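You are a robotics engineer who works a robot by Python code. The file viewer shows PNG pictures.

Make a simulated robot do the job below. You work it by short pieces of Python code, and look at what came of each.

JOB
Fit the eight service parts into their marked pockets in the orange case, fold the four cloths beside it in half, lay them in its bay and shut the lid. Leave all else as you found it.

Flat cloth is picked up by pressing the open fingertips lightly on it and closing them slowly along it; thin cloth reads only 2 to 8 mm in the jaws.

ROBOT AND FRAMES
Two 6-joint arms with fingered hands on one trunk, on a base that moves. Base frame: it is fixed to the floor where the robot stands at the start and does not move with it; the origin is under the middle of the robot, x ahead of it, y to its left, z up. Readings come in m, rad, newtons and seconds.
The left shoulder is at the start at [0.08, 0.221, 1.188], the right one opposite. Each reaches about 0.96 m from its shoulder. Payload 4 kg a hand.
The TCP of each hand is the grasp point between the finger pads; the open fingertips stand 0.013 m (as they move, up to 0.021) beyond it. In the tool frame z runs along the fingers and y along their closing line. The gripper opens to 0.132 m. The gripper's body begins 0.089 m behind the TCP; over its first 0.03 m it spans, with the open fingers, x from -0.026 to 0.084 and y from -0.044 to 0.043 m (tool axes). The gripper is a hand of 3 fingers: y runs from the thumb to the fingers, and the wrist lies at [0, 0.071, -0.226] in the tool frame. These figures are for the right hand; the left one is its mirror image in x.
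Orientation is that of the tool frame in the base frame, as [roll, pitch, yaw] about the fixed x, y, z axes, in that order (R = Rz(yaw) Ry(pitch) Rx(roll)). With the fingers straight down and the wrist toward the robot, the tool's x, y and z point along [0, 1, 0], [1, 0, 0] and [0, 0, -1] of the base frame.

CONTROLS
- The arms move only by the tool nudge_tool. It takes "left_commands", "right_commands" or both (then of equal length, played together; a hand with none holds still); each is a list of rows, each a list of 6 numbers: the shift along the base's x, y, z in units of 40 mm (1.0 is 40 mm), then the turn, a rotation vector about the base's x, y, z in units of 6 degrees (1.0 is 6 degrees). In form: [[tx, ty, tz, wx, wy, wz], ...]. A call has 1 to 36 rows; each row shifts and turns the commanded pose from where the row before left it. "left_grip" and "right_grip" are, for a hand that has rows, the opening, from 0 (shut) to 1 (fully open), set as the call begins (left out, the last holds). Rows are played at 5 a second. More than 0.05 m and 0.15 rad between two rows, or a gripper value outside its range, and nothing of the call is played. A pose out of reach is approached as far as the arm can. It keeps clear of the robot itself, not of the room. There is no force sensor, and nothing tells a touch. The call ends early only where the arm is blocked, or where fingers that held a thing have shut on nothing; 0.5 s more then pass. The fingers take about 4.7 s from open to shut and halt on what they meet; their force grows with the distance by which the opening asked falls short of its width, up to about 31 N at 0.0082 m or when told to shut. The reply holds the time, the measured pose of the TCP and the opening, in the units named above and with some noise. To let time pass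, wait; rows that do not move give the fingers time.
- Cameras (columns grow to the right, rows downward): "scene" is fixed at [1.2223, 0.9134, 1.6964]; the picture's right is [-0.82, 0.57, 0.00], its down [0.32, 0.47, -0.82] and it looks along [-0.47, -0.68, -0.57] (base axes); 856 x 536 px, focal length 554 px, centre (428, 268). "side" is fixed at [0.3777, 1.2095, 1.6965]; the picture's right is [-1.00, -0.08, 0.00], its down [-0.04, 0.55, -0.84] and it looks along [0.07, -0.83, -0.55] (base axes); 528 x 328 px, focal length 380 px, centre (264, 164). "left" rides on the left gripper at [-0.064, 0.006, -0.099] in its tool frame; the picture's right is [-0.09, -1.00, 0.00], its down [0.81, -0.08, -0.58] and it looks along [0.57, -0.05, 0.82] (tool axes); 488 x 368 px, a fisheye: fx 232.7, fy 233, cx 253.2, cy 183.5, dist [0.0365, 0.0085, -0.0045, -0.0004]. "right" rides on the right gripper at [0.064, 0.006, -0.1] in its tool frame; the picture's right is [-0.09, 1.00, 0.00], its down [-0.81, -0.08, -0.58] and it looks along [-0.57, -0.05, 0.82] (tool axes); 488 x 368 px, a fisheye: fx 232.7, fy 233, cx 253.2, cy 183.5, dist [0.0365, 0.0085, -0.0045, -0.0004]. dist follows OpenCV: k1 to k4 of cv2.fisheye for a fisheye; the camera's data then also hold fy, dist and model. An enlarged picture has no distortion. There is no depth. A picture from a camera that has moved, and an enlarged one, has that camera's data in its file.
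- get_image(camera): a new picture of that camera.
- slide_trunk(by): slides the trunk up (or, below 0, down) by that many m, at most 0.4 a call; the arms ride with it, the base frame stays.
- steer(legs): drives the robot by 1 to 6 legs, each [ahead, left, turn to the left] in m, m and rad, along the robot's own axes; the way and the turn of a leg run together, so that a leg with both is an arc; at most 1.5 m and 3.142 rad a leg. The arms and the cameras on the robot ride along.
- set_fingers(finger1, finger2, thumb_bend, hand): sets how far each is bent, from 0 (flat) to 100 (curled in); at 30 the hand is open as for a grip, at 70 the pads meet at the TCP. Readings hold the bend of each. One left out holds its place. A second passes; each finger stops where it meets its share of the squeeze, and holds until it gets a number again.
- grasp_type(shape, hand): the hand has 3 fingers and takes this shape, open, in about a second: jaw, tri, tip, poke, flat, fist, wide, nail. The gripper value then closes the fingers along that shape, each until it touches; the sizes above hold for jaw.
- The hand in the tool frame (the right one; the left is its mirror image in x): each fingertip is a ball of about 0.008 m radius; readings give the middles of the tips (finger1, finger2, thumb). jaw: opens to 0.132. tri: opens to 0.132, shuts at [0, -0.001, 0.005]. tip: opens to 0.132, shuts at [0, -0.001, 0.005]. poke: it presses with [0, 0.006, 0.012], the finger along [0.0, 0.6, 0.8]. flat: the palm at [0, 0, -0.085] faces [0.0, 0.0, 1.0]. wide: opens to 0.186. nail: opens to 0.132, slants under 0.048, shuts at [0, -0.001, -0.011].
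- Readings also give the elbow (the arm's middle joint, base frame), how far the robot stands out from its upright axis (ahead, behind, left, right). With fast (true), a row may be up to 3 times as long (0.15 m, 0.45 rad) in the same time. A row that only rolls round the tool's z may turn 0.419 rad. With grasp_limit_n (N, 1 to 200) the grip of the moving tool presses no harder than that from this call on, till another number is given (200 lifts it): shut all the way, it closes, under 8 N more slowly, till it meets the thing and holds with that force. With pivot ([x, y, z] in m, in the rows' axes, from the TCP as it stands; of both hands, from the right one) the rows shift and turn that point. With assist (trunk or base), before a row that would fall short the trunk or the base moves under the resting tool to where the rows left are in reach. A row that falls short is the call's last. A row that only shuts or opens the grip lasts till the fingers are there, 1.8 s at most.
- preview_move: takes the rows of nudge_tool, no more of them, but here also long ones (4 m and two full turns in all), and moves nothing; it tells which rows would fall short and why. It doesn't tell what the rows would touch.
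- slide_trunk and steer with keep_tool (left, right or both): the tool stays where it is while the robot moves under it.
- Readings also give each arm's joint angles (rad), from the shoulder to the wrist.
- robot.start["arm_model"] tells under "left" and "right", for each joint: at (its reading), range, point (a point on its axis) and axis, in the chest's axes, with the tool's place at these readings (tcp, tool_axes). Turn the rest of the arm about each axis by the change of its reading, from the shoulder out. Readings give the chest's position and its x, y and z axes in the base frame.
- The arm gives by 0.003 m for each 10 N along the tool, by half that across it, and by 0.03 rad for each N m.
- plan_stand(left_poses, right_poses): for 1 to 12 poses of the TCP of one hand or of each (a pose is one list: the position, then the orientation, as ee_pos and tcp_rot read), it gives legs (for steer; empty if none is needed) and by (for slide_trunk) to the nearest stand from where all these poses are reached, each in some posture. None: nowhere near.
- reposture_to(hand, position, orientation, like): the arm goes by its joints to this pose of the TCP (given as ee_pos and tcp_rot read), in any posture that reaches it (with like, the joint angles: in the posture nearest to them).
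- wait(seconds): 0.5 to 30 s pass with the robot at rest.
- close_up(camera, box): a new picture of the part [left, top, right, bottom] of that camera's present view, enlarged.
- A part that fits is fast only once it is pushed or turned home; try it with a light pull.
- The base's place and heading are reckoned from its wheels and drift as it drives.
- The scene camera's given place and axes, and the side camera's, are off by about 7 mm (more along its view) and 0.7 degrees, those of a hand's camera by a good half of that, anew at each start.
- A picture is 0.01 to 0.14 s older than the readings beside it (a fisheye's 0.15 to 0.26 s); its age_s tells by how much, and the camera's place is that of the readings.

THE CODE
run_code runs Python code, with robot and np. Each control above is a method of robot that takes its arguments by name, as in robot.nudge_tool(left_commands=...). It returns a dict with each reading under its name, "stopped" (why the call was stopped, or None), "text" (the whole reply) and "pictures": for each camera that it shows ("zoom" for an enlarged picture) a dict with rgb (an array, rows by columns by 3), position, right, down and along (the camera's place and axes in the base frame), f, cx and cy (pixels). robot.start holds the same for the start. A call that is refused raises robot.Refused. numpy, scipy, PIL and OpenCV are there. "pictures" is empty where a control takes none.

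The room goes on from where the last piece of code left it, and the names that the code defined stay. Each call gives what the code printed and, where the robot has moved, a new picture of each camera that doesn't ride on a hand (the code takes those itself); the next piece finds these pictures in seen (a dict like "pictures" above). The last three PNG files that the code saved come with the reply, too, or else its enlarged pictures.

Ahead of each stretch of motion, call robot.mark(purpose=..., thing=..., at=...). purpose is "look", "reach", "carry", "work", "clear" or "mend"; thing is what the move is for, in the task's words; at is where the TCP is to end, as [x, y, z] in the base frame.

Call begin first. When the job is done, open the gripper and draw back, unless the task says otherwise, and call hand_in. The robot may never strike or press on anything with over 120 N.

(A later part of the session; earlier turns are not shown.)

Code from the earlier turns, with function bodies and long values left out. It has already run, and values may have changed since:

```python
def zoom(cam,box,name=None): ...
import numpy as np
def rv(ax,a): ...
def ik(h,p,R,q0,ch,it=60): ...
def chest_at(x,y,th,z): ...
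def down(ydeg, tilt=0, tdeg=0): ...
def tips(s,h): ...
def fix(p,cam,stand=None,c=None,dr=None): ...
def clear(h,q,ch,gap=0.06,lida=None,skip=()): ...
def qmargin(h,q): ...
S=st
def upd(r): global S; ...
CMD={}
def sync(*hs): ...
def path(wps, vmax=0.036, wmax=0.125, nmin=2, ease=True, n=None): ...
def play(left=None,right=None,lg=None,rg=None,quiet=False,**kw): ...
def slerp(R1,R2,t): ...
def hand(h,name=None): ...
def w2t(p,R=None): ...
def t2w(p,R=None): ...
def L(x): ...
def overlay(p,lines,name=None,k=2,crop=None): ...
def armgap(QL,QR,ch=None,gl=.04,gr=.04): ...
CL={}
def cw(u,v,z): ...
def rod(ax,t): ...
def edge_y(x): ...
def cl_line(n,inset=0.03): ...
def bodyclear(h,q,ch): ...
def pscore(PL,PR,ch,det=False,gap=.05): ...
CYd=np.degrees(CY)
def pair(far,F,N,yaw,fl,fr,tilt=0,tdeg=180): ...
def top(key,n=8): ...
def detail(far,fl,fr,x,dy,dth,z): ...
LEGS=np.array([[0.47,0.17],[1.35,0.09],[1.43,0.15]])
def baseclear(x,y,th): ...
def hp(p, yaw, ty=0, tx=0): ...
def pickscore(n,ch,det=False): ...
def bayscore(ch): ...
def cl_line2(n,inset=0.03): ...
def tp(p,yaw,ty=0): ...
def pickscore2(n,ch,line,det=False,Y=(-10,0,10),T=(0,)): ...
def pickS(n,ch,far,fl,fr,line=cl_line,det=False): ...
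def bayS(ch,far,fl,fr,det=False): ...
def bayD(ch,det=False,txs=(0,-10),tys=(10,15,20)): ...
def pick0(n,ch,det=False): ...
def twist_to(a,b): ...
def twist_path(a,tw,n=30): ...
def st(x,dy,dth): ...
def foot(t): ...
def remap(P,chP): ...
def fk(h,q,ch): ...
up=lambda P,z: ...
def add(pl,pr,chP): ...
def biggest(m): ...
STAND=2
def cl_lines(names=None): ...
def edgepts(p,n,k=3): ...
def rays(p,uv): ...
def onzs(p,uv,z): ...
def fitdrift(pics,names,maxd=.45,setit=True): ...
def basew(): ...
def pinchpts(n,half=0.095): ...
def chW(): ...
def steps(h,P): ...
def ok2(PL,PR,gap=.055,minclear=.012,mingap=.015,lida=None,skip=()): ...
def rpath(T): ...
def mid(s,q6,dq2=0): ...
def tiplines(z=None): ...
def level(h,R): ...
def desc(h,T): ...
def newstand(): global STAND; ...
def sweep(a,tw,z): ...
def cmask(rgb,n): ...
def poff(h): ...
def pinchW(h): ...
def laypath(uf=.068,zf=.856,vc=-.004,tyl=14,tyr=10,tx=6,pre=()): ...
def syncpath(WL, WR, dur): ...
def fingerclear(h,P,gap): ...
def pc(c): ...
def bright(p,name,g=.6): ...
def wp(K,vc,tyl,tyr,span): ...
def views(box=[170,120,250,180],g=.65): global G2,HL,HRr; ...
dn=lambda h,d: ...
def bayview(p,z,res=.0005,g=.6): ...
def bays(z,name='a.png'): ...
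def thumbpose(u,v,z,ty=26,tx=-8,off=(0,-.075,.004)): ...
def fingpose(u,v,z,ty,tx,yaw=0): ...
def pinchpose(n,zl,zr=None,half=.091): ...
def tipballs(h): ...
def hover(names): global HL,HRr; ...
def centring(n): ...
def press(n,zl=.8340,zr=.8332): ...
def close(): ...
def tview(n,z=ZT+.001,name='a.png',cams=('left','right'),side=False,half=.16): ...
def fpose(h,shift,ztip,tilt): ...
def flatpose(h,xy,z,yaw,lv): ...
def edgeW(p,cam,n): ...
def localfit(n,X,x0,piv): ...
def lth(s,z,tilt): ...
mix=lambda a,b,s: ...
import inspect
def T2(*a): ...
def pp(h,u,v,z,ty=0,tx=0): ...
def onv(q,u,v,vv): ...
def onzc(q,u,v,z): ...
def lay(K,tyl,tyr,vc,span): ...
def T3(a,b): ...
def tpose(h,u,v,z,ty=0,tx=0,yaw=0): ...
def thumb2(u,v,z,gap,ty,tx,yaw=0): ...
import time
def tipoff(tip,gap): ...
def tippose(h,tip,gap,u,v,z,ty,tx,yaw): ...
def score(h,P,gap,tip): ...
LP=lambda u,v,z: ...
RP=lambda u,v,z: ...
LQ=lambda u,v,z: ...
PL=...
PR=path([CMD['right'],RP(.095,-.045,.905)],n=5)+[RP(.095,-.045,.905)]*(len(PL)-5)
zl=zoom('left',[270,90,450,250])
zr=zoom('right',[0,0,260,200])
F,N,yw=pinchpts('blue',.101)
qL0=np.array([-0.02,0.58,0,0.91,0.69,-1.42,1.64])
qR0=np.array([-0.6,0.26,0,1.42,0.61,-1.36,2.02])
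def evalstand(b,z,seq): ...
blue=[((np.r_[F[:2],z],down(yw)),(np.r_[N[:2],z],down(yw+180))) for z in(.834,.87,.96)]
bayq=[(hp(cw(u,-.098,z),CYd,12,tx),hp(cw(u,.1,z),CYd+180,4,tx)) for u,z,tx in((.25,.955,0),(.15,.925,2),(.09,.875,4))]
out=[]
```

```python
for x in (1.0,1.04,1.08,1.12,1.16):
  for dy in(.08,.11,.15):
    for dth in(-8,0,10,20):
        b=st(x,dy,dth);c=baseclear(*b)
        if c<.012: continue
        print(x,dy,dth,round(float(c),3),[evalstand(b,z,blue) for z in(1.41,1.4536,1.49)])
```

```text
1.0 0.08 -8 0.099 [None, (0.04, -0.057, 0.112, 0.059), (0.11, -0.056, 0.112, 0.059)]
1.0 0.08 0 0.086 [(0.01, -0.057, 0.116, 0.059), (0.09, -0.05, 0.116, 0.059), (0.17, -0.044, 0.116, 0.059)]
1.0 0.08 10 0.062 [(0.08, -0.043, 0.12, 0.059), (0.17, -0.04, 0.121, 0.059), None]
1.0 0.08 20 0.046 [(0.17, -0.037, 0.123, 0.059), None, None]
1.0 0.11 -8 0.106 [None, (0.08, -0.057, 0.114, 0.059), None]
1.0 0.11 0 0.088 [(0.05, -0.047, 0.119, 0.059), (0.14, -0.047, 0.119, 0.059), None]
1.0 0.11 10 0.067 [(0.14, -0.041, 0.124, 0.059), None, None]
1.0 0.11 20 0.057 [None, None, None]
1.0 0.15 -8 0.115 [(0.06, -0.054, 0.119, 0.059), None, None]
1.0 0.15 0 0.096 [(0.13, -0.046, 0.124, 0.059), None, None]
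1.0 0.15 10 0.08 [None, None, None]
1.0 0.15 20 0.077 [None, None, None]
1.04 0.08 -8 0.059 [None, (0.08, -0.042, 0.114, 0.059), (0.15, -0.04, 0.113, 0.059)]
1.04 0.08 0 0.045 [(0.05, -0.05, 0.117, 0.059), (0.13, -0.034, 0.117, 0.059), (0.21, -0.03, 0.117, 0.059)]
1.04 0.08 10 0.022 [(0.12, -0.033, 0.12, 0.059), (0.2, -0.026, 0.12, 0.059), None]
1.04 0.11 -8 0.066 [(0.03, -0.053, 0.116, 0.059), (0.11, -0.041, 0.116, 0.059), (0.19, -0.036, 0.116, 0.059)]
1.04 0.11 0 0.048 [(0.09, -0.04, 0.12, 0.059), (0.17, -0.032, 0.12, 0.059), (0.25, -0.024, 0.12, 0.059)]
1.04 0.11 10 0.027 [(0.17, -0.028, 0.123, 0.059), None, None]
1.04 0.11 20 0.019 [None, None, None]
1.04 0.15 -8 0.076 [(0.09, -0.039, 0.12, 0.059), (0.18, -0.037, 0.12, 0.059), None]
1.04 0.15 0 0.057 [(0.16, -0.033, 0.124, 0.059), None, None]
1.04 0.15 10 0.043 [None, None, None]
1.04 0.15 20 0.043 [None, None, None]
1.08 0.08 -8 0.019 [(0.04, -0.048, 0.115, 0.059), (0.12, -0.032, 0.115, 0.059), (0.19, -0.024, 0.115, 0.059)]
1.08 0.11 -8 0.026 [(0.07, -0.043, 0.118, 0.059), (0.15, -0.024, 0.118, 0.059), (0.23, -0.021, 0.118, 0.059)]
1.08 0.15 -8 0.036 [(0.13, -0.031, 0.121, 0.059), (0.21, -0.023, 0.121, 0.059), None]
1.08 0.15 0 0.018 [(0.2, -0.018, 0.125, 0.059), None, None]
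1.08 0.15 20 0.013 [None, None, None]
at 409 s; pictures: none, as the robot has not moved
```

```python
def lean(p,yaw,ty,tx=0):
    a=np.radians(yw);return np.array(p,float),rv([np.cos(a),np.sin(a),0],-np.radians(ty))@rv([-np.sin(a),np.cos(a),0],np.radians(tx))@down(yaw)
out=[];t0=time.time()
for x in (1.04,1.07,1.10,1.14,1.18,1.22,1.26):
  for dy in(.08,.11,.15,.2,.25,.29):
    for dth in(-16,-8,0,10,20):
        b=st(x,dy,dth);c=baseclear(*b)
        if c<.015: continue
        for z in(1.33,1.37,1.41,1.4536,1.49):
          for tl,tr in((0,0),(0,12),(-8,12),(0,22),(-8,22),(10,22)):
            seq=[(lean(np.r_[F[:2],zz],yw,tl),lean(np.r_[N[:2],zz],yw+180,tr)) for zz in(.834,.88)]
            r=evalstand(b,z,seq)
            if r is None: continue
            if r[0]>.1 and r[1]>.008 and r[3]>.02: out.append((r[1],x,dy,dth,z,tl,tr,round(float(c),3),r))
print(time.time()-t0,len(out))
for key in((0,0),(0,12),(-8,12),(0,22),(-8,22),(10,22)):
    print(key)
    for o in sorted([o for o in out if o[5:7]==key],reverse=True)[:6]: print('  ',o)
```

```text
39.476725578308105 31
(0, 0)
   (0.015, 1.07, 0.11, 0, 1.49, 0, 0, 0.018, (0.37, 0.015, 0.121, 0.082))
   (0.011, 1.1, 0.15, -8, 1.4536, 0, 0, 0.016, (0.42, 0.011, 0.122, 0.082))
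   (0.01, 1.18, 0.25, -16, 1.33, 0, 0, 0.015, (0.37, 0.01, 0.133, 0.082))
   (0.01, 1.07, 0.08, 0, 1.49, 0, 0, 0.015, (0.43, 0.01, 0.118, 0.082))
(0, 12)
   (0.016, 1.07, 0.11, 0, 1.49, 0, 12, 0.018, (0.37, 0.016, 0.117, 0.08))
   (0.01, 1.1, 0.15, -8, 1.4536, 0, 12, 0.016, (0.42, 0.01, 0.117, 0.079))
   (0.01, 1.07, 0.08, 0, 1.49, 0, 12, 0.015, (0.43, 0.01, 0.115, 0.08))
   (0.009, 1.1, 0.15, -16, 1.49, 0, 12, 0.034, (0.44, 0.009, 0.114, 0.08))
(-8, 12)
   (0.023, 1.07, 0.08, 0, 1.49, -8, 12, 0.015, (0.28, 0.023, 0.115, 0.053))
   (0.017, 1.07, 0.11, -8, 1.49, -8, 12, 0.036, (0.2, 0.017, 0.113, 0.053))
(0, 22)
   (0.026, 1.07, 0.11, 0, 1.49, 0, 22, 0.018, (0.37, 0.026, 0.114, 0.074))
   (0.018, 1.04, 0.11, 0, 1.49, 0, 22, 0.048, (0.28, 0.018, 0.113, 0.074))
   (0.017, 1.18, 0.25, -16, 1.33, 0, 22, 0.015, (0.37, 0.017, 0.122, 0.074))
   (0.012, 1.1, 0.15, -16, 1.49, 0, 22, 0.034, (0.44, 0.012, 0.111, 0.074))
   (0.01, 1.1, 0.15, -8, 1.4536, 0, 22, 0.016, (0.42, 0.01, 0.115, 0.074))
   (0.009, 1.07, 0.08, 0, 1.49, 0, 22, 0.015, (0.43, 0.009, 0.106, 0.074))
(-8, 22)
   (0.024, 1.07, 0.08, 0, 1.49, -8, 22, 0.015, (0.28, 0.024, 0.106, 0.053))
   (0.02, 1.07, 0.11, -8, 1.49, -8, 22, 0.036, (0.2, 0.02, 0.111, 0.053))
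(10, 22)
   (0.028, 1.14, 0.2, -16, 1.49, 10, 22, 0.015, (0.47, 0.028, 0.116, 0.074))
   (0.024, 1.18, 0.25, -16, 1.41, 10, 22, 0.015, (0.51, 0.024, 0.122, 0.074))
   (0.023, 1.22, 0.29, -16, 1.33, 10, 22, 0.027, (0.47, 0.023, 0.129, 0.074))
   (0.019, 1.07, 0.15, 0, 1.49, 10, 22, 0.028, (0.23, 0.019, 0.117, 0.074))
   (0.016, 1.1, 0.2, 0, 1.41, 10, 22, 0.027, (0.38, 0.016, 0.121, 0.074))
   (0.016, 1.1, 0.2, -8, 1.4536, 10, 22, 0.036, (0.43, 0.016, 0.118, 0.074))
at 409 s; pictures: none, as the robot has not moved
```

```python
F,N,yw=pinchpts('blue',.102);ex=np.array([np.cos(np.radians(yw)),np.sin(np.radians(yw)),0]);Fo=F+ex*.013
out=[]
for x in np.arange(1.03,1.135,.015):
  for dy in(.08,.10,.12,.14,.16):
    for dth in(-16,-12,-7,-3,0,4):
        b=st(x,dy,dth);c=baseclear(*b)
        if c<.027: continue
        for z in(1.4536,1.475,1.495,1.515):
            r=evalstand(b,z,[(lean(np.r_[Fo[:2],.832],yw,0),lean(np.r_[N[:2],.832],yw+180,0))])
            if r and r[0]>.12: out.append((r[1],round(x,3),dy,dth,z,round(float(c),3),r))
for o in sorted(out,reverse=True)[:25]: print(o)
```

```text
(0.064, np.float64(1.06), 0.1, -3, 1.515, 0.034, (0.18, 0.064, 0.12, 0.08))
(0.056, np.float64(1.06), 0.12, 0, 1.475, 0.03, (0.18, 0.056, 0.122, 0.08))
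(0.049, np.float64(1.06), 0.16, -7, 1.4536, 0.056, (0.18, 0.049, 0.124, 0.08))
(0.048, np.float64(1.03), 0.14, -7, 1.475, 0.081, (0.18, 0.048, 0.122, 0.08))
(0.048, np.float64(1.03), 0.1, 0, 1.495, 0.057, (0.27, 0.048, 0.12, 0.08))
(0.047, np.float64(1.06), 0.1, 0, 1.495, 0.027, (0.39, 0.047, 0.12, 0.08))
(0.046, np.float64(1.075), 0.16, -7, 1.4536, 0.041, (0.26, 0.046, 0.124, 0.08))
(0.046, np.float64(1.045), 0.1, 0, 1.495, 0.042, (0.34, 0.046, 0.12, 0.08))
(0.045, np.float64(1.09), 0.16, -12, 1.475, 0.039, (0.37, 0.045, 0.123, 0.08))
(0.045, np.float64(1.045), 0.08, 0, 1.515, 0.04, (0.43, 0.045, 0.118, 0.08))
(0.045, np.float64(1.03), 0.08, 0, 1.515, 0.055, (0.38, 0.045, 0.118, 0.08))
(0.044, np.float64(1.03), 0.1, 4, 1.475, 0.047, (0.28, 0.044, 0.121, 0.08))
(0.043, np.float64(1.09), 0.14, -12, 1.495, 0.033, (0.47, 0.043, 0.121, 0.08))
(0.043, np.float64(1.075), 0.16, -12, 1.475, 0.053, (0.18, 0.043, 0.124, 0.08))
(0.043, np.float64(1.045), 0.1, 4, 1.475, 0.032, (0.35, 0.043, 0.121, 0.08))
(0.042, np.float64(1.075), 0.12, -12, 1.515, 0.041, (0.3, 0.042, 0.119, 0.08))
(0.042, np.float64(1.075), 0.1, -7, 1.515, 0.027, (0.54, 0.042, 0.118, 0.08))
(0.041, np.float64(1.075), 0.14, -7, 1.475, 0.036, (0.41, 0.041, 0.122, 0.08))
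(0.041, np.float64(1.075), 0.14, -12, 1.495, 0.047, (0.28, 0.041, 0.121, 0.08))
(0.041, np.float64(1.045), 0.08, 4, 1.495, 0.031, (0.45, 0.041, 0.119, 0.08))
(0.04, np.float64(1.075), 0.12, -7, 1.495, 0.032, (0.49, 0.04, 0.12, 0.08))
(0.039, np.float64(1.06), 0.14, -7, 1.475, 0.051, (0.37, 0.039, 0.122, 0.08))
(0.039, np.float64(1.06), 0.1, -7, 1.515, 0.042, (0.52, 0.039, 0.118, 0.08))
(0.039, np.float64(1.045), 0.14, -7, 1.475, 0.066, (0.32, 0.039, 0.122, 0.08))
(0.039, np.float64(1.03), 0.08, 4, 1.495, 0.046, (0.41, 0.039, 0.119, 0.08))
at 409 s; pictures: none, as the robot has not moved
```

```python
A=basew()
for b in (A,st(.97,.13,-7),st(1.0,.13,-7),st(1.02,.13,-7),st(1.04,.14,-7),st(1.06,.15,-7)):
    print(np.round(b,3),round(float(baseclear(*b)),3))
    for z in(1.41,1.43,1.4536,1.475,1.495):
        print('   ',z,[evalstand(b,z,[(lean(np.r_[Fo[:2],zz],yw,tl),lean(np.r_[N[:2],zz],yw+180,tr))]) for zz,tl,tr in((.832,0,0),(.86,0,6),(.93,-8,20))])
```

```text
[ 0.944  0.302 -1.792] 0.165
    1.41 [None, (0.22, -0.038, 0.113, 0.083), (0.04, -0.091, 0.107, 0.056)]
    1.43 [None, (0.28, -0.033, 0.113, 0.083), (0.09, -0.076, 0.107, 0.056)]
    1.4536 [None, None, (0.15, -0.05, 0.107, 0.056)]
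    1.475 [None, None, (0.23, -0.021, 0.107, 0.056)]
    1.495 [None, None, (0.32, 0.016, 0.107, 0.056)]
[ 0.97   0.298 -1.791] 0.138
    1.41 [(0.31, -0.025, 0.117, 0.08), (0.23, -0.031, 0.113, 0.083), (0.04, -0.083, 0.108, 0.056)]
    1.43 [None, (0.28, -0.028, 0.114, 0.083), (0.09, -0.073, 0.108, 0.056)]
    1.4536 [None, (0.36, -0.019, 0.114, 0.083), (0.15, -0.054, 0.108, 0.056)]
    1.475 [None, (0.23, -0.003, 0.116, 0.083), (0.21, -0.031, 0.108, 0.056)]
    1.495 [None, None, (0.29, -0.002, 0.108, 0.057)]
[ 1.     0.296 -1.791] 0.108
    1.41 [(0.32, -0.016, 0.117, 0.08), (0.24, -0.025, 0.114, 0.083), (0.05, -0.068, 0.11, 0.056)]
    1.43 [(0.38, -0.01, 0.118, 0.08), (0.29, -0.019, 0.115, 0.083), (0.1, -0.063, 0.109, 0.056)]
    1.4536 [(0.38, 0.002, 0.119, 0.08), (0.36, -0.013, 0.115, 0.083), (0.16, -0.05, 0.109, 0.056)]
    1.475 [None, (0.44, -0.002, 0.115, 0.083), (0.22, -0.031, 0.109, 0.056)]
    1.495 [None, (0.46, 0.016, 0.116, 0.083), (0.28, -0.008, 0.109, 0.056)]
[ 1.02   0.294 -1.791] 0.089
    1.41 [(0.33, -0.009, 0.118, 0.08), (0.26, -0.022, 0.115, 0.083), (0.06, -0.057, 0.111, 0.056)]
    1.43 [(0.39, -0.004, 0.118, 0.08), (0.31, -0.012, 0.115, 0.083), (0.11, -0.054, 0.111, 0.056)]
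    1.4536 [(0.47, 0.006, 0.119, 0.08), (0.37, -0.007, 0.115, 0.083), (0.17, -0.044, 0.11, 0.056)]
    1.475 [(0.37, 0.023, 0.12, 0.08), (0.44, 0.002, 0.116, 0.083), (0.22, -0.028, 0.11, 0.056)]
    1.495 [None, (0.52, 0.016, 0.116, 0.083), (0.29, -0.008, 0.11, 0.056)]
[ 1.04   0.302 -1.791] 0.071
    1.41 [(0.36, -0.0, 0.12, 0.08), (0.29, -0.014, 0.117, 0.083), (0.1, -0.045, 0.112, 0.056)]
    1.43 [(0.43, 0.005, 0.12, 0.08), (0.34, -0.003, 0.117, 0.083), (0.15, -0.041, 0.112, 0.056)]
    1.4536 [(0.51, 0.016, 0.121, 0.08), (0.41, 0.002, 0.117, 0.083), (0.2, -0.03, 0.112, 0.056)]
    1.475 [(0.29, 0.04, 0.122, 0.08), (0.48, 0.012, 0.117, 0.083), (0.27, -0.013, 0.112, 0.056)]
    1.495 [None, (0.43, 0.029, 0.118, 0.083), (0.33, 0.008, 0.112, 0.056)]
[ 1.06   0.31  -1.791] 0.053
    1.41 [(0.41, 0.009, 0.121, 0.08), (0.33, -0.005, 0.119, 0.083), (0.14, -0.033, 0.114, 0.056)]
    1.43 [(0.47, 0.015, 0.122, 0.08), (0.38, 0.005, 0.119, 0.083), (0.19, -0.028, 0.114, 0.057)]
    1.4536 [(0.46, 0.028, 0.122, 0.08), (0.45, 0.012, 0.119, 0.083), (0.25, -0.015, 0.114, 0.056)]
    1.475 [None, (0.53, 0.024, 0.119, 0.083), (0.31, 0.002, 0.114, 0.056)]
    1.495 [None, (0.19, 0.054, 0.12, 0.083), (0.39, 0.026, 0.114, 0.056)]
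at 409 s; pictures: none, as the robot has not moved
```

```python
Cst=np.array([1.06,.308,A[2]]);print(baseclear(*Cst));Z0=S['chest position'][2]
def ev(pl,pr): return evalstand(Cst,Z0,[(pl,pr)])
print('press',ev(lean(np.r_[Fo[:2],.832],yw,0),lean(np.r_[N[:2],.832],yw+180,0)))
for zl_,zr_,tr,dyr in((.87,.87,0,0),(.885,.865,0,0),(.885,.865,8,0),(.885,.865,8,.02),(.9,.865,8,.02),(.87,.86,0,.0)):
    print('hover',zl_,zr_,tr,dyr,ev(lean(np.r_[Fo[:2],zl_],yw,0),lean(np.r_[N[:2]+[0,dyr],zr_],yw+180,tr)))
mid=(Fo+N)/2
def pair(dx,dy,z,yaw,tl,tr,dz=0,sp=.2):
    a=np.radians(yaw);e=np.array([-np.sin(a),np.cos(a),0]);c=np.r_[mid[:2]+[dx,dy],z]
    def ln(p,y,ty): return p,rv([np.cos(a),np.sin(a),0],-np.radians(ty))@down(y)
    return ln(c-e*sp/2+[0,0,dz/2],yaw,tl),ln(c+e*sp/2-[0,0,dz/2],yaw+180,tr)
for z in(.86,.89,.92,.955):
    for dx in(0,-.04,-.08,-.12,-.16):
        print(z,dx,[ (lambda r:r and r[:2])(ev(*pair(dx,0,z,yaw,0,tr))) for yaw,tr in((-5,0),(-5,10),(3,6),(10,6))])
```

```text
0.0528260954165711
press (0.5, 0.026, 0.122, 0.08)
hover 0.87 0.87 0 0 (0.41, 0.01, 0.121, 0.083)
hover 0.885 0.865 0 0 (0.37, 0.012, 0.121, 0.083)
hover 0.885 0.865 8 0 (0.37, 0.01, 0.118, 0.083)
hover 0.885 0.865 8 0.02 (0.37, 0.016, 0.116, 0.083)
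hover 0.9 0.865 8 0.02 (0.33, 0.017, 0.116, 0.081)
hover 0.87 0.86 0 0.0 (0.41, 0.013, 0.121, 0.083)
0.86 0 [(0.46, 0.013), (0.46, 0.011), (0.52, 0.031), (0.56, 0.046)]
0.86 -0.04 [(0.51, 0.027), (0.51, 0.026), (0.56, 0.043), (0.6, 0.056)]
0.86 -0.08 [(0.56, 0.036), (0.56, 0.041), (0.61, 0.054), (0.65, 0.067)]
0.86 -0.12 [(0.62, 0.048), (0.62, 0.056), (0.66, 0.065), (0.62, 0.076)]
0.86 -0.16 [(0.62, 0.06), (0.62, 0.07), (0.65, 0.076), (0.56, 0.076)]
0.89 0 [(0.38, 0.003), (0.38, -0.0), (0.44, 0.017), (0.48, 0.035)]
0.89 -0.04 [(0.42, 0.015), (0.42, 0.012), (0.48, 0.031), (0.53, 0.049)]
0.89 -0.08 [(0.47, 0.025), (0.47, 0.025), (0.53, 0.045), (0.57, 0.06)]
0.89 -0.12 [(0.53, 0.036), (0.53, 0.04), (0.58, 0.057), (0.55, 0.072)]
0.89 -0.16 [(0.59, 0.049), (0.59, 0.057), (0.58, 0.069), (0.49, 0.076)]
0.92 0 [(0.31, -0.01), (0.31, -0.014), (0.36, 0.007), (0.41, 0.028)]
0.92 -0.04 [(0.35, 0.004), (0.35, -0.001), (0.41, 0.022), (0.46, 0.043)]
0.92 -0.08 [(0.4, 0.017), (0.4, 0.014), (0.45, 0.038), (0.5, 0.056)]
0.92 -0.12 [(0.45, 0.029), (0.45, 0.03), (0.51, 0.051), (0.48, 0.068)]
0.92 -0.16 [(0.51, 0.041), (0.51, 0.046), (0.51, 0.063), (0.43, 0.076)]
0.955 0 [(0.23, -0.019), (0.23, -0.024), (0.29, 0.001), (0.34, 0.019)]
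0.955 -0.04 [(0.27, -0.004), (0.27, -0.009), (0.33, 0.016), (0.38, 0.032)]
0.955 -0.08 [(0.32, 0.011), (0.32, 0.007), (0.38, 0.029), (0.42, 0.045)]
0.955 -0.12 [(0.37, 0.023), (0.37, 0.023), (0.43, 0.043), (0.41, 0.058)]
0.955 -0.16 [(0.43, 0.035), (0.43, 0.039), (0.44, 0.057), (0.35, 0.07)]
at 409 s; pictures: none, as the robot has not moved
```

```python
GP=.057;sh=np.r_[A[:2]-Cst[:2],0]
HLp=w2t(np.r_[Fo[:2],.885]+sh,down(yw)@rv([1,0,0],-.014));HRp=w2t(np.r_[N[:2]+[0,.02],.87]+sh,lean([0,0,0],yw+180,4)[1]@rv([1,0,0],-.014))
WL=[CMD['left'],(CMD['left'][0]+[.012,.005,.04],CMD['left'][1]),(np.array([.96,-.33,.935]),slerp(CMD['left'][1],HLp[1],.6)),up(HLp,.02),HLp]
WR=[CMD['right'],(CMD['right'][0]+[.005,.02,.012],slerp(CMD['right'][1],HRp[1],.1)),(np.array([.83,-.13,.965]),slerp(CMD['right'][1],HRp[1],.7)),(HRp[0]+[-.07,.01,.035],HRp[1]),HRp]
PL,PR=syncpath(WL,WR,[3,7,7,4])
ok2(PL[:8],PR[:8],gap=.132,mingap=.012);print(fingerclear('left',PL,.132),fingerclear('right',PR,.132))
ok2(PL,PR,gap=.07,mingap=.01)
```

```text
left 8 rows; ik err 0.0001; max dq 0.07; margin 0.54 j6 @7 {'lid': (0.037, 'tip', 0)} end q [-0.17  0.27  0.    1.58  0.45 -1.47  1.84]
right 8 rows; ik err 0.0000; max dq 0.08; margin 0.42 j6 @7 {} end q [-0.37 -0.04  0.    2.05  0.33 -1.59  1.88]
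arm gap (0.046, 'flange', 'palm', 0) body 0.101 steps [0.021 0.043] [0.033 0.062]
(0.0186, 'outer', 0) (0.0691, 'outer', 6)
left 21 rows; ik err 0.0001; max dq 0.10; margin 0.32 j6 @15 {'lid': (0.041, 'tip', 0)} end q [ 0.26  0.64  0.    0.85  0.67 -1.63  1.37]
right 21 rows; ik err 0.0000; max dq 0.11; margin 0.41 j6 @9 {} end q [-0.89  0.48  0.    1.08  0.47 -1.03  2.23]
arm gap (0.006, 'fore', 'wrist', 20) body 0.101 steps [0.03  0.043] [0.037 0.062]
Traceback (most recent call last):
  File "code228", line 7, in <module>
    ok2(PL,PR,gap=.07,mingap=.01)
    ~~~^^^^^^^^^^^^^^^^^^^^^^^^^^
  File "code107", line 21, in ok2
    assert c>minclear and g[0]>mingap and b>.02
           ^^^^^^^^^^^^^^^^^^^^^^^^^^^^^^^^^^^^
AssertionError
at 409 s; pictures: scene, side
```

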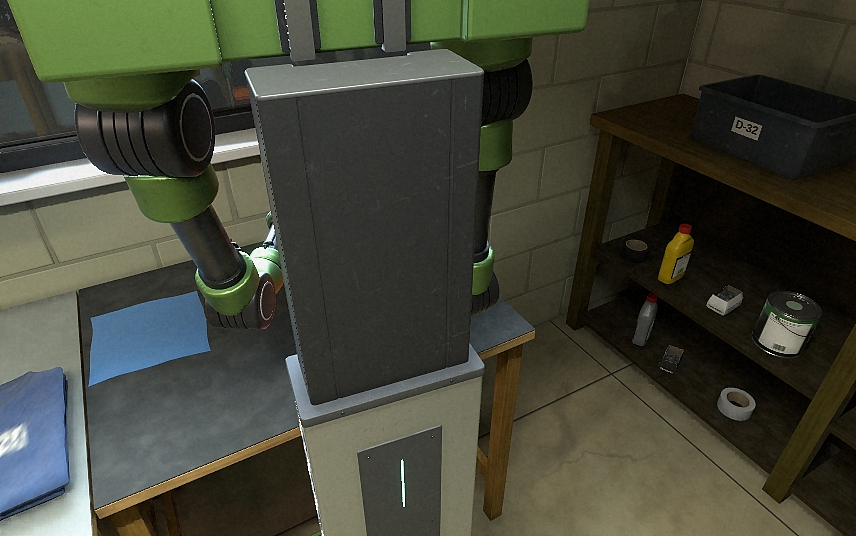

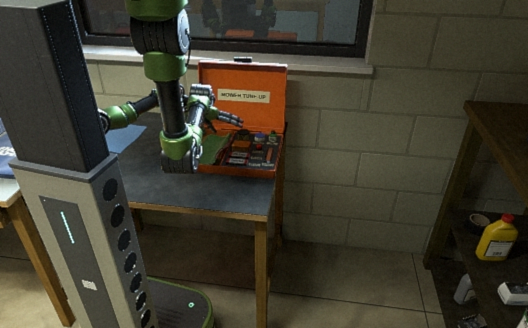

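```python
HRp=w2t(np.r_[N[:2]+[-.022,.012],.872]+sh,down(yw+180)@rv([1,0,0],-.014))
WR=[CMD['right'],(CMD['right'][0]+[.005,.02,.012],slerp(CMD['right'][1],HRp[1],.1)),(np.array([.83,-.13,.965]),slerp(CMD['right'][1],HRp[1],.7)),(HRp[0]+[-.07,.01,.035],HRp[1]),HRp]
PL,PR=syncpath(WL,WR,[3,7,7,4])
ok2(PL,PR,gap=.07,mingap=.012)
robot.mark(purpose='clear',thing='green cloth',at=L(PL[2][0]))
play(PL[:3],PR[:3],quiet=True)
robot.mark(purpose='reach',thing='blue cloth',at=L(w2t(np.r_[Fo[:2],.834])))
play(PL[3:],PR[3:],lg=GP/.132,rg=GP/.132)
tw=twist_to(basew(),Cst);print(tw);print(sweep(basew(),tw,S['chest position'][2]))
HL=hand('left');HRr=hand('right')
fitdrift([('left',HL),('right',HRr)],['blue'],.35,False)
overlay(fix(HL,'left'),cl_lines(['blue']),'a.png');ZS=zoom('side',[185,122,290,184]);bright(ZS,'c.png',.6)
```

```text
left 21 rows; ik err 0.0001; max dq 0.10; margin 0.32 j6 @15 {'lid': (0.041, 'tip', 0)} end q [ 0.26  0.64  0.    0.85  0.67 -1.63  1.37]
right 21 rows; ik err 0.0000; max dq 0.11; margin 0.36 j6 @9 {} end q [-0.83  0.49  0.    1.06  0.54 -1.11  2.2 ]
arm gap (0.026, 'fore', 'wrist', 20) body 0.102 steps [0.03  0.043] [0.033 0.066]
t 414.8 left [ 1.101  -0.3998  0.8852] err mm [1.4 1.6 0.2] deg [-0.11  0.04  0.15] gap 0.0561 q [ 0.258  0.614  0.     0.908  0.672 -1.646  1.391] chest z 1.4535
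t 414.8 right [ 1.0984 -0.1867  0.8712] err mm [ 0.3 -1.  -0.8] deg [ 0.08 -0.21 -0.21] gap 0.0566 q [-0.829  0.482  0.     1.084  0.538 -1.11   2.204] chest z 1.4535
[np.float64(-0.031543514684358495), np.float64(0.11225768285850075), 0.0]
{'table': (0.041, 'right', 'tip'), 'table2': (0.135, 'left', 'fing'), 'wall': (0.08, 'left', 'cam'), 'sill': (0.068, 'left', 'wrist')} base 0.053
(0.041, np.float64(0.0528260954165711))
drift [-0.0046 -0.0018 -0.0003  0.0006] n 699 inl 419 rms 0.0013
at 415 s; pictures: scene, side, a.png, c.png
```

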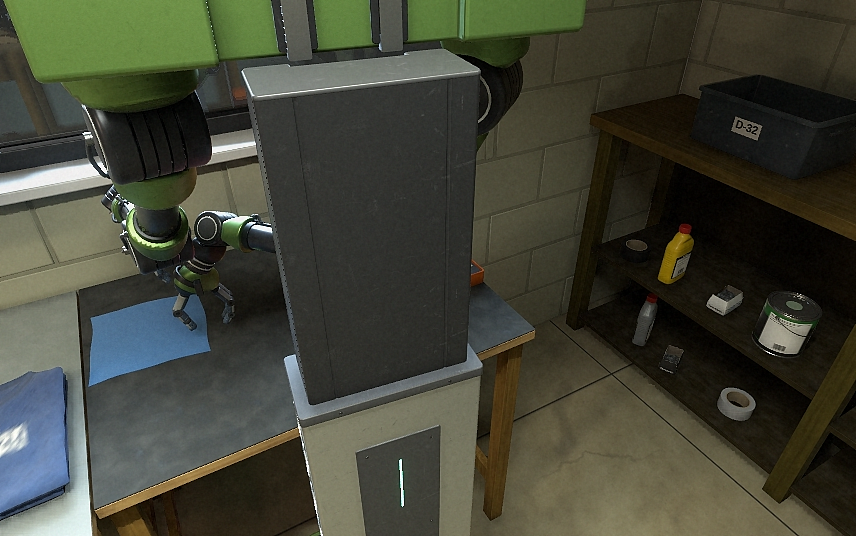

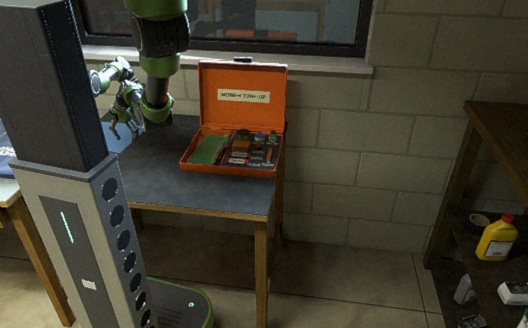

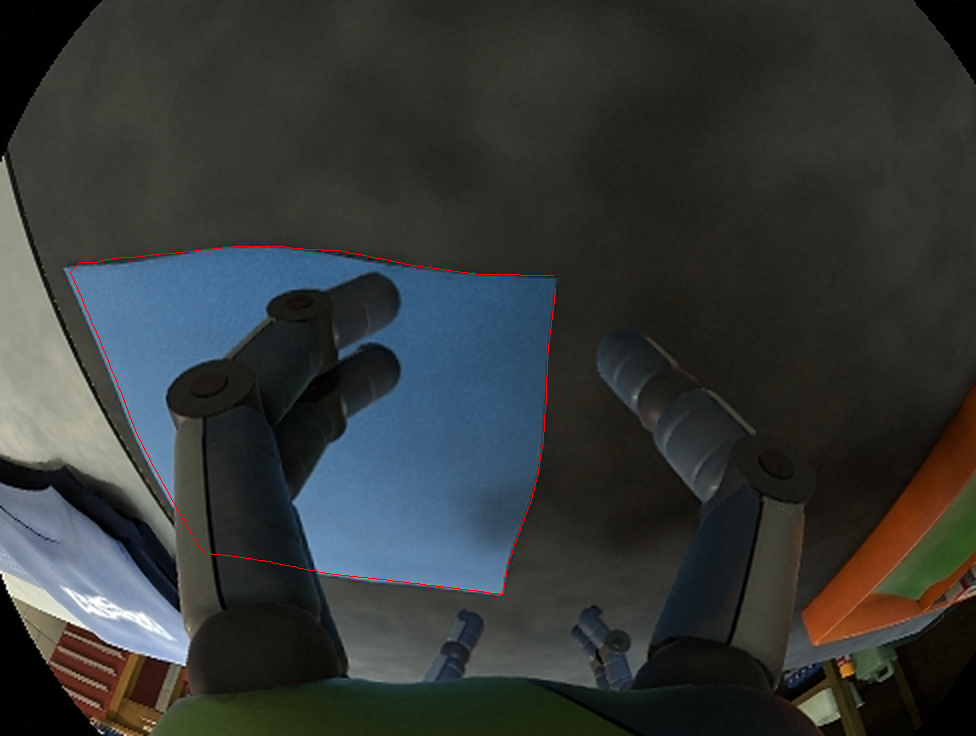

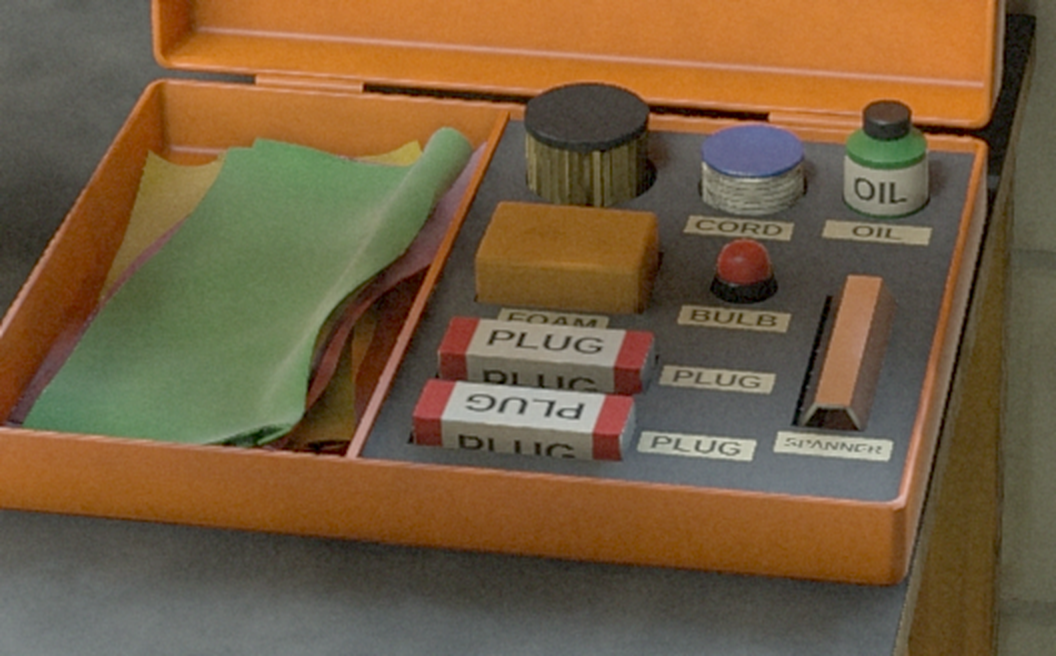

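```python
r=upd(robot.steer(legs=[[float(x) for x in tw]]));print(r['text'][:200],r['stopped'])
sync();newstand();print(basew(),STAND)
HL=hand('left');HRr=hand('right')
for pics in([('left',HL)],[('right',HRr)]): fitdrift(pics,['blue'],.3,False)
fitdrift([('left',HL),('right',HRr)],['blue'],.3,True)
overlay(fix(HL,'left'),cl_lines(['blue'])+tiplines()+tipballs('left'),'a.png');overlay(fix(HRr,'right'),cl_lines(['blue'])+tiplines()+tipballs('right'),'b.png')
print(basew(),t2w(*CMD['left'])[0],t2w(*CMD['right'])[0]);print(centring('blue'))
```

```text
t: 416.9
left_ee_pos: [1.2177, -0.3945, 0.8853]
left_tcp_rot: [3.126, 0.002, 1.409]
left_finger_gap: 0.0564
left_shape: jaw
left_bend: [53.0, 53.0, 53.0]
left_fingertips: [[-0.0122, 0.0359, 0.005], [0 None
[ 1.0588  0.3116 -1.7914] 4
drift [-0.0112 -0.0019  0.0086  0.0001] n 346 inl 220 rms 0.0006
drift [-0.013  -0.0044  0.0164 -0.0014] n 354 inl 254 rms 0.0005
drift [-0.0082 -0.0026  0.0072 -0.0016] n 699 inl 451 rms 0.0008
[ 1.0631  0.3125 -1.7968] [ 1.2146 -0.396   0.8853] [ 1.2103 -0.1831  0.8713]
left edge shifts mm [2.7 0.9] end shift -0.3
numpy/_core/fromnumeric.py:3860: RuntimeWarning: Mean of empty slice.
  return _methods._mean(a, axis=axis, dtype=dtype,
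numpy/_core/_methods.py:144: RuntimeWarning: invalid value encountered in scalar divide
  ret = ret.dtype.type(ret / rcount)
right edge shifts mm [-0.6  nan] end shift -0.1
{'left': array([ 0.0018, -0.0003,  0.    ]), 'right': array([-0.0006,  0.0001,  0.    ])}
at 417 s; pictures: scene, side, a.png, b.png
```

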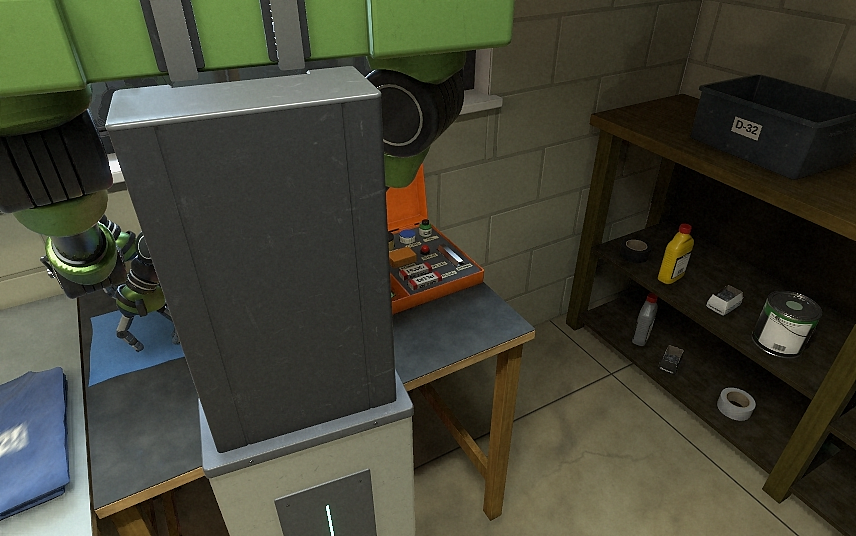

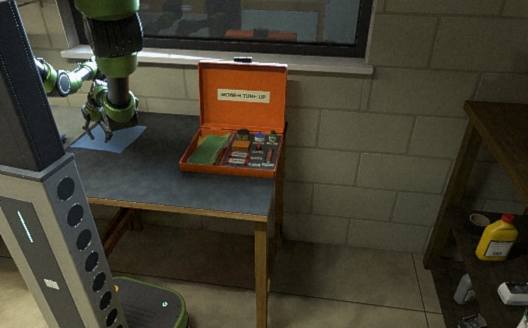

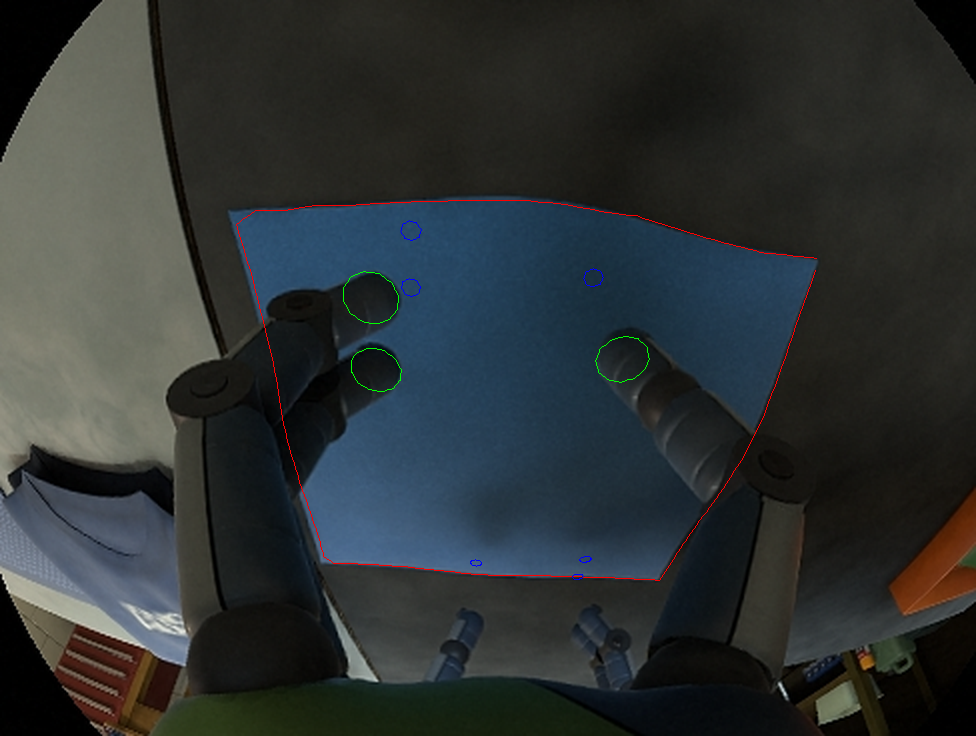

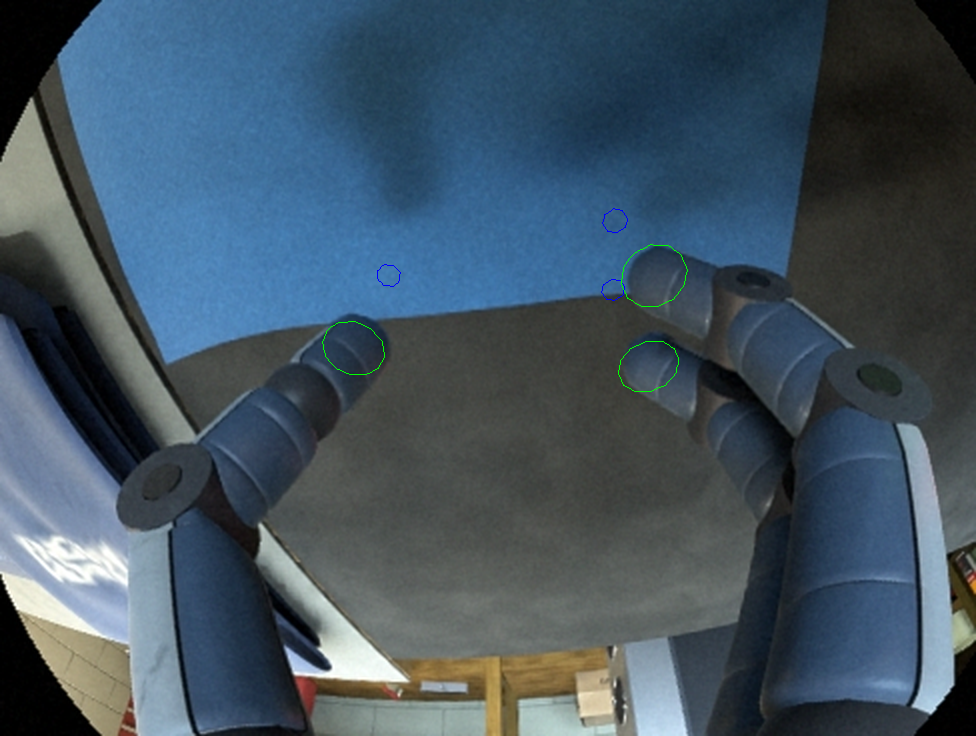

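```python
cs={'left':np.array([.0018,0,0]),'right':np.array([-.0006,0,0])};lv=rv([1,0,0],-.014)
T={'left':w2t(np.r_[Fo[:2],.8342]+cs['left'],down(yw)@lv),'right':w2t(np.r_[N[:2],.8330]+cs['right'],down(yw+180)@lv)}
f0={h:np.array(S[h+'_fingertips']) for h in T}
PL=[(CMD['left'][0]+(T['left'][0]-CMD['left'][0])*np.array([min(1,2*s)]*2+[s]),slerp(CMD['left'][1],T['left'][1],min(1,2*s))) for s in(.25,.5,.72,.88,.96,1,1)]
PR=[(CMD['right'][0]+(T['right'][0]-CMD['right'][0])*np.array([a,a,s]),slerp(CMD['right'][1],T['right'][1],a)) for a,s in((.15,.2),(.5,.45),(.85,.68),(1,.86),(1,.96),(1,1),(1,1))]
ok2(PL,PR,gap=GP,mingap=.008)
robot.mark(purpose='reach',thing='blue cloth',at=L(PL[-1][0]))
play(PL,PR)
for h in T: print(np.round(tips(S,h)[:,2],4),np.round((np.array(S[h+'_fingertips'])-f0[h])*1e3,1).tolist())
bright(hand('left'),'a.png',.7);bright(hand('right'),'b.png',.7)
```

```text
left 7 rows; ik err 0.0001; max dq 0.10; margin 0.41 j6 @0 {} end q [ 0.26  0.72  0.    0.56  0.68 -1.45  1.24]
right 7 rows; ik err 0.0001; max dq 0.09; margin 0.72 j4 @5 {} end q [-0.84  0.61  0.    0.75  0.6  -0.94  2.08]
arm gap (0.019, 'fore', 'wrist', 2) body 0.121 steps [0.013 0.002] [0.012 0.004]
t 418.6 left [ 1.2185 -0.3972  0.8348] err mm [ 1.  -0.3  0.6] deg [-0.11  0.04 -0.22] gap 0.0564 q [ 0.258  0.7    0.     0.602  0.672 -1.473  1.253] chest z 1.4536
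t 418.6 right [ 1.2355 -0.1934  0.8341] err mm [ 1.1 -0.1  1.1] deg [-0.17  0.   -0.07] gap 0.0566 q [-0.846  0.595  0.     0.784  0.586 -0.946  2.098] chest z 1.4536
[0.8303 0.8303 0.8307] [[0.0, 0.0, 0.0], [0.0, 0.0, 0.0], [0.0, 0.0, 0.0]]
[0.828  0.8297 0.8295] [[0.0, 0.0, 0.0], [0.6, 1.1, 0.6], [0.0, 0.0, 0.0]]
at 419 s; pictures: scene, side, a.png, b.png
```

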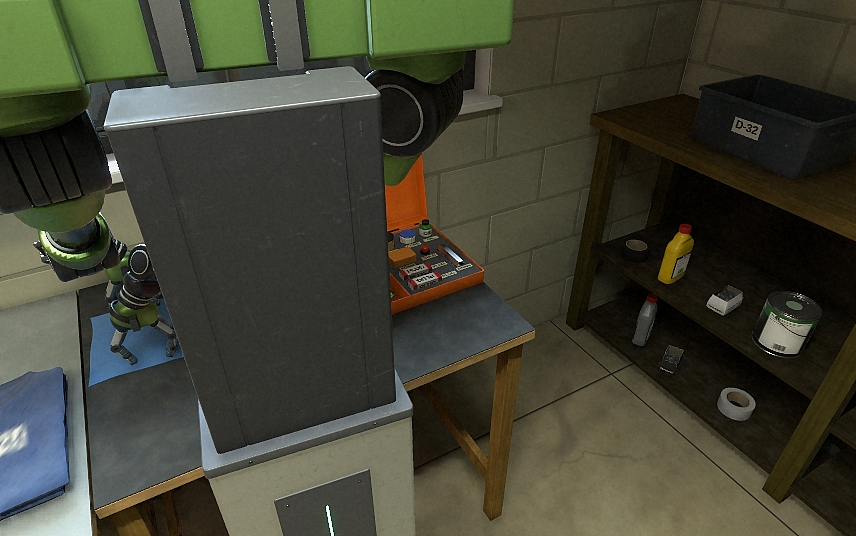

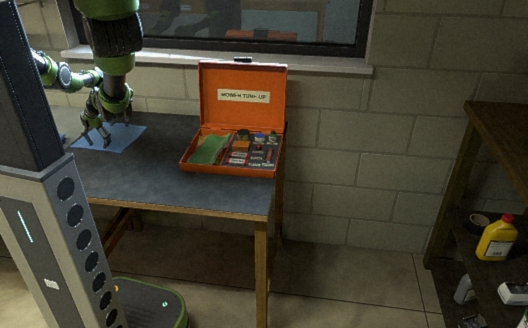

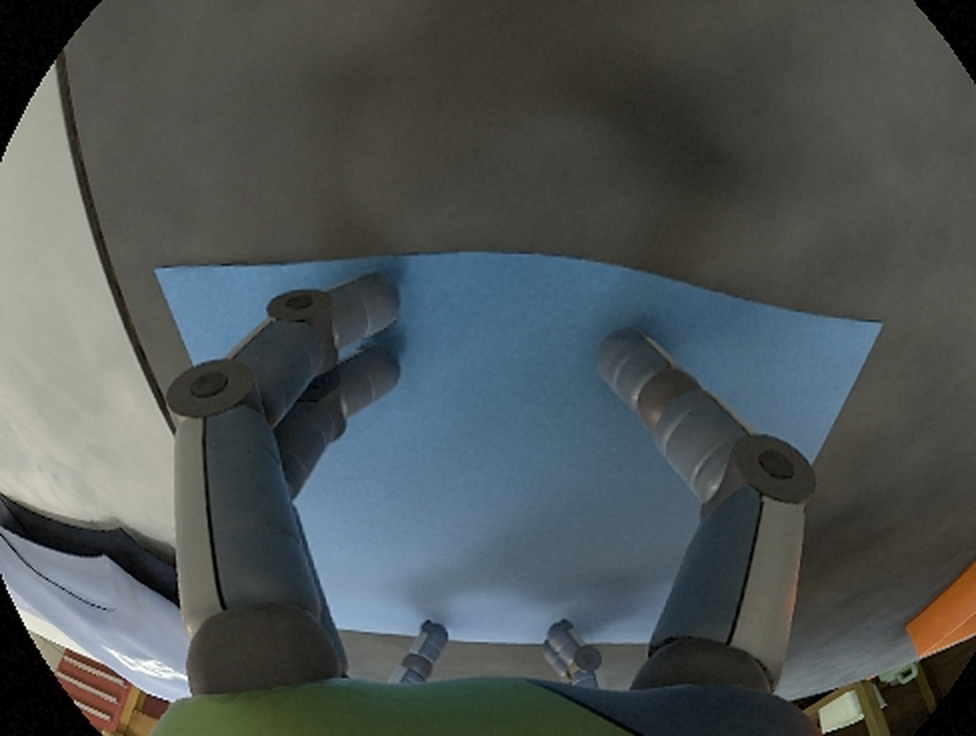

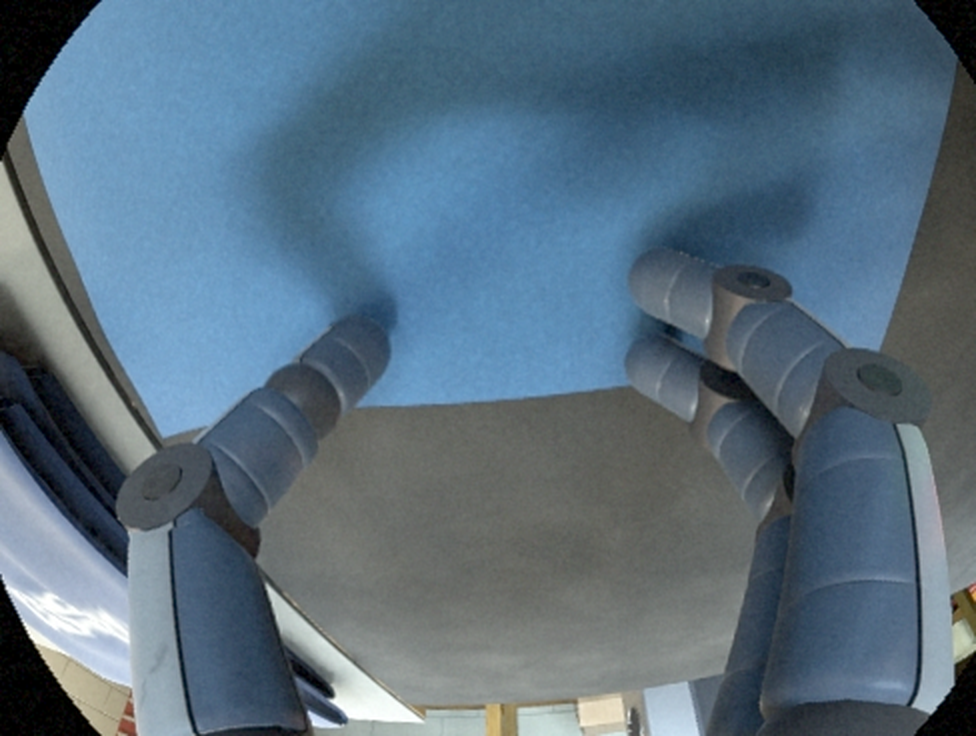

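```python
robot.mark(purpose='work',thing='blue cloth',at=L(CMD['left'][0]))
play([dn('left',[0,0,-.0012])]*2,[dn('right',[0,0,-.0007])]*2)
for h in T: print(np.round(tips(S,h)[:,2],4),np.round((np.array(S[h+'_fingertips'])-f0[h])*1e3,1).tolist())
```

```text
t 419.1 left [ 1.2183 -0.3971  0.8347] err mm [ 0.8 -0.2  1.7] deg [-0.11  0.04 -0.22] gap 0.0564 q [ 0.258  0.7    0.     0.6    0.674 -1.473  1.253] chest z 1.4537
t 419.1 right [ 1.2354 -0.1935  0.834 ] err mm [ 1.  -0.2  1.7] deg [-0.17  0.   -0.12] gap 0.0566 q [-0.846  0.595  0.     0.784  0.588 -0.946  2.098] chest z 1.4537
[0.8302 0.8302 0.8306] [[0.0, 0.0, 0.0], [0.0, 0.0, 0.0], [0.0, 0.0, 0.0]]
[0.8279 0.8296 0.8294] [[0.0, 0.0, 0.0], [0.6, 1.1, 0.6], [0.0, 0.0, 0.0]]
at 419 s; pictures: scene, side
```

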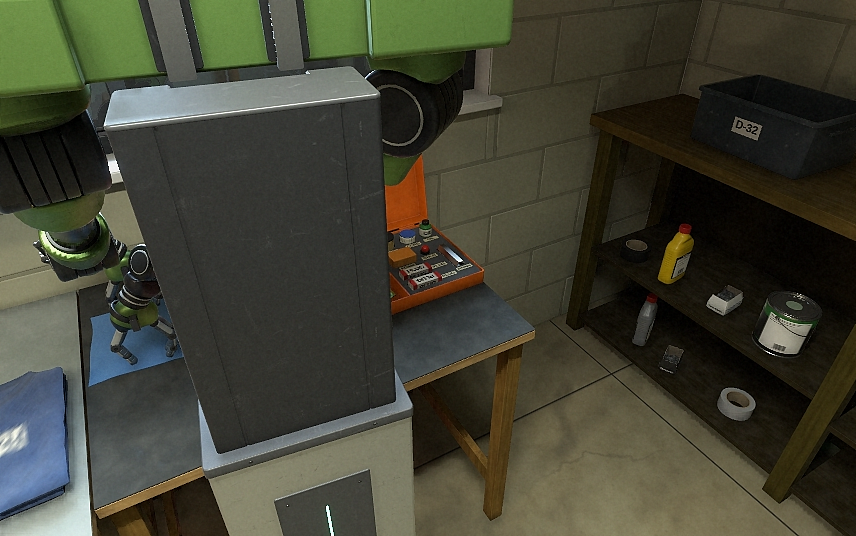

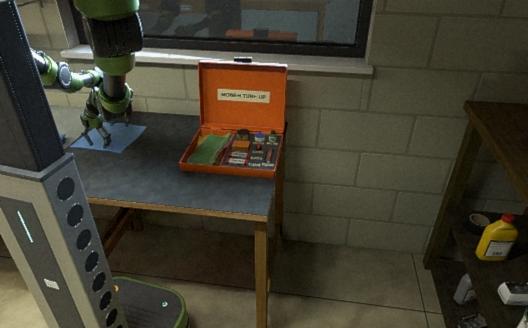

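```python
play([dn('left',[0,0,-.0005])],[dn('right',[0,0,-.0005])])
close()
HL=hand('left');HRr=hand('right');tview('blue',name='c.png',half=.17);print(pinchW('left'),pinchW('right'))
```

```text
t 419.9 left [ 1.2183 -0.3972  0.8346] err mm [ 0.8 -0.3  2.1] deg [-0.11  0.04 -0.22] gap 0.0566 q [ 0.258  0.707  0.     0.586  0.674 -1.468  1.25 ] chest z 1.4536
t 419.9 right [ 1.2351 -0.1934  0.8341] err mm [ 0.7 -0.1  2.3] deg [-0.33 -0.26 -0.24] gap 0.0568 q [-0.845  0.593  0.     0.785  0.592 -0.942  2.094] chest z 1.4536
t 424.6 left [ 1.2192 -0.3979  0.8334] err mm [ 1.7 -1.   0.9] deg [-0.2  -0.18 -0.16] gap 0.0085 q [ 0.258  0.705  0.     0.586  0.672 -1.464  1.248] chest z 1.4536
t 424.6 right [ 1.2355 -0.1938  0.8329] err mm [ 1.1 -0.5  1.1] deg [-0.29  0.02 -0.12] gap 0.0117 q [-0.846  0.599  0.     0.777  0.588 -0.941  2.094] chest z 1.4536
[0.83   0.8296 0.8343] [64.0, 64.0, 70.0] [[-0.0125, 0.0184, 0.0038], [0.0124, 0.0186, 0.0041], [0.0004, 0.0042, -0.0008]]
[0.8303 0.8318 0.8302] [75.0, 73.0, 63.0] [[0.0117, -0.003, 0.0026], [-0.0121, 0.0039, 0.0011], [-0.0001, -0.0171, 0.0025]]
[ 1.2257 -0.3999  0.8311] [ 1.2381 -0.1958  0.8295]
at 425 s; pictures: scene, side, a.png, b.png, c.png
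```

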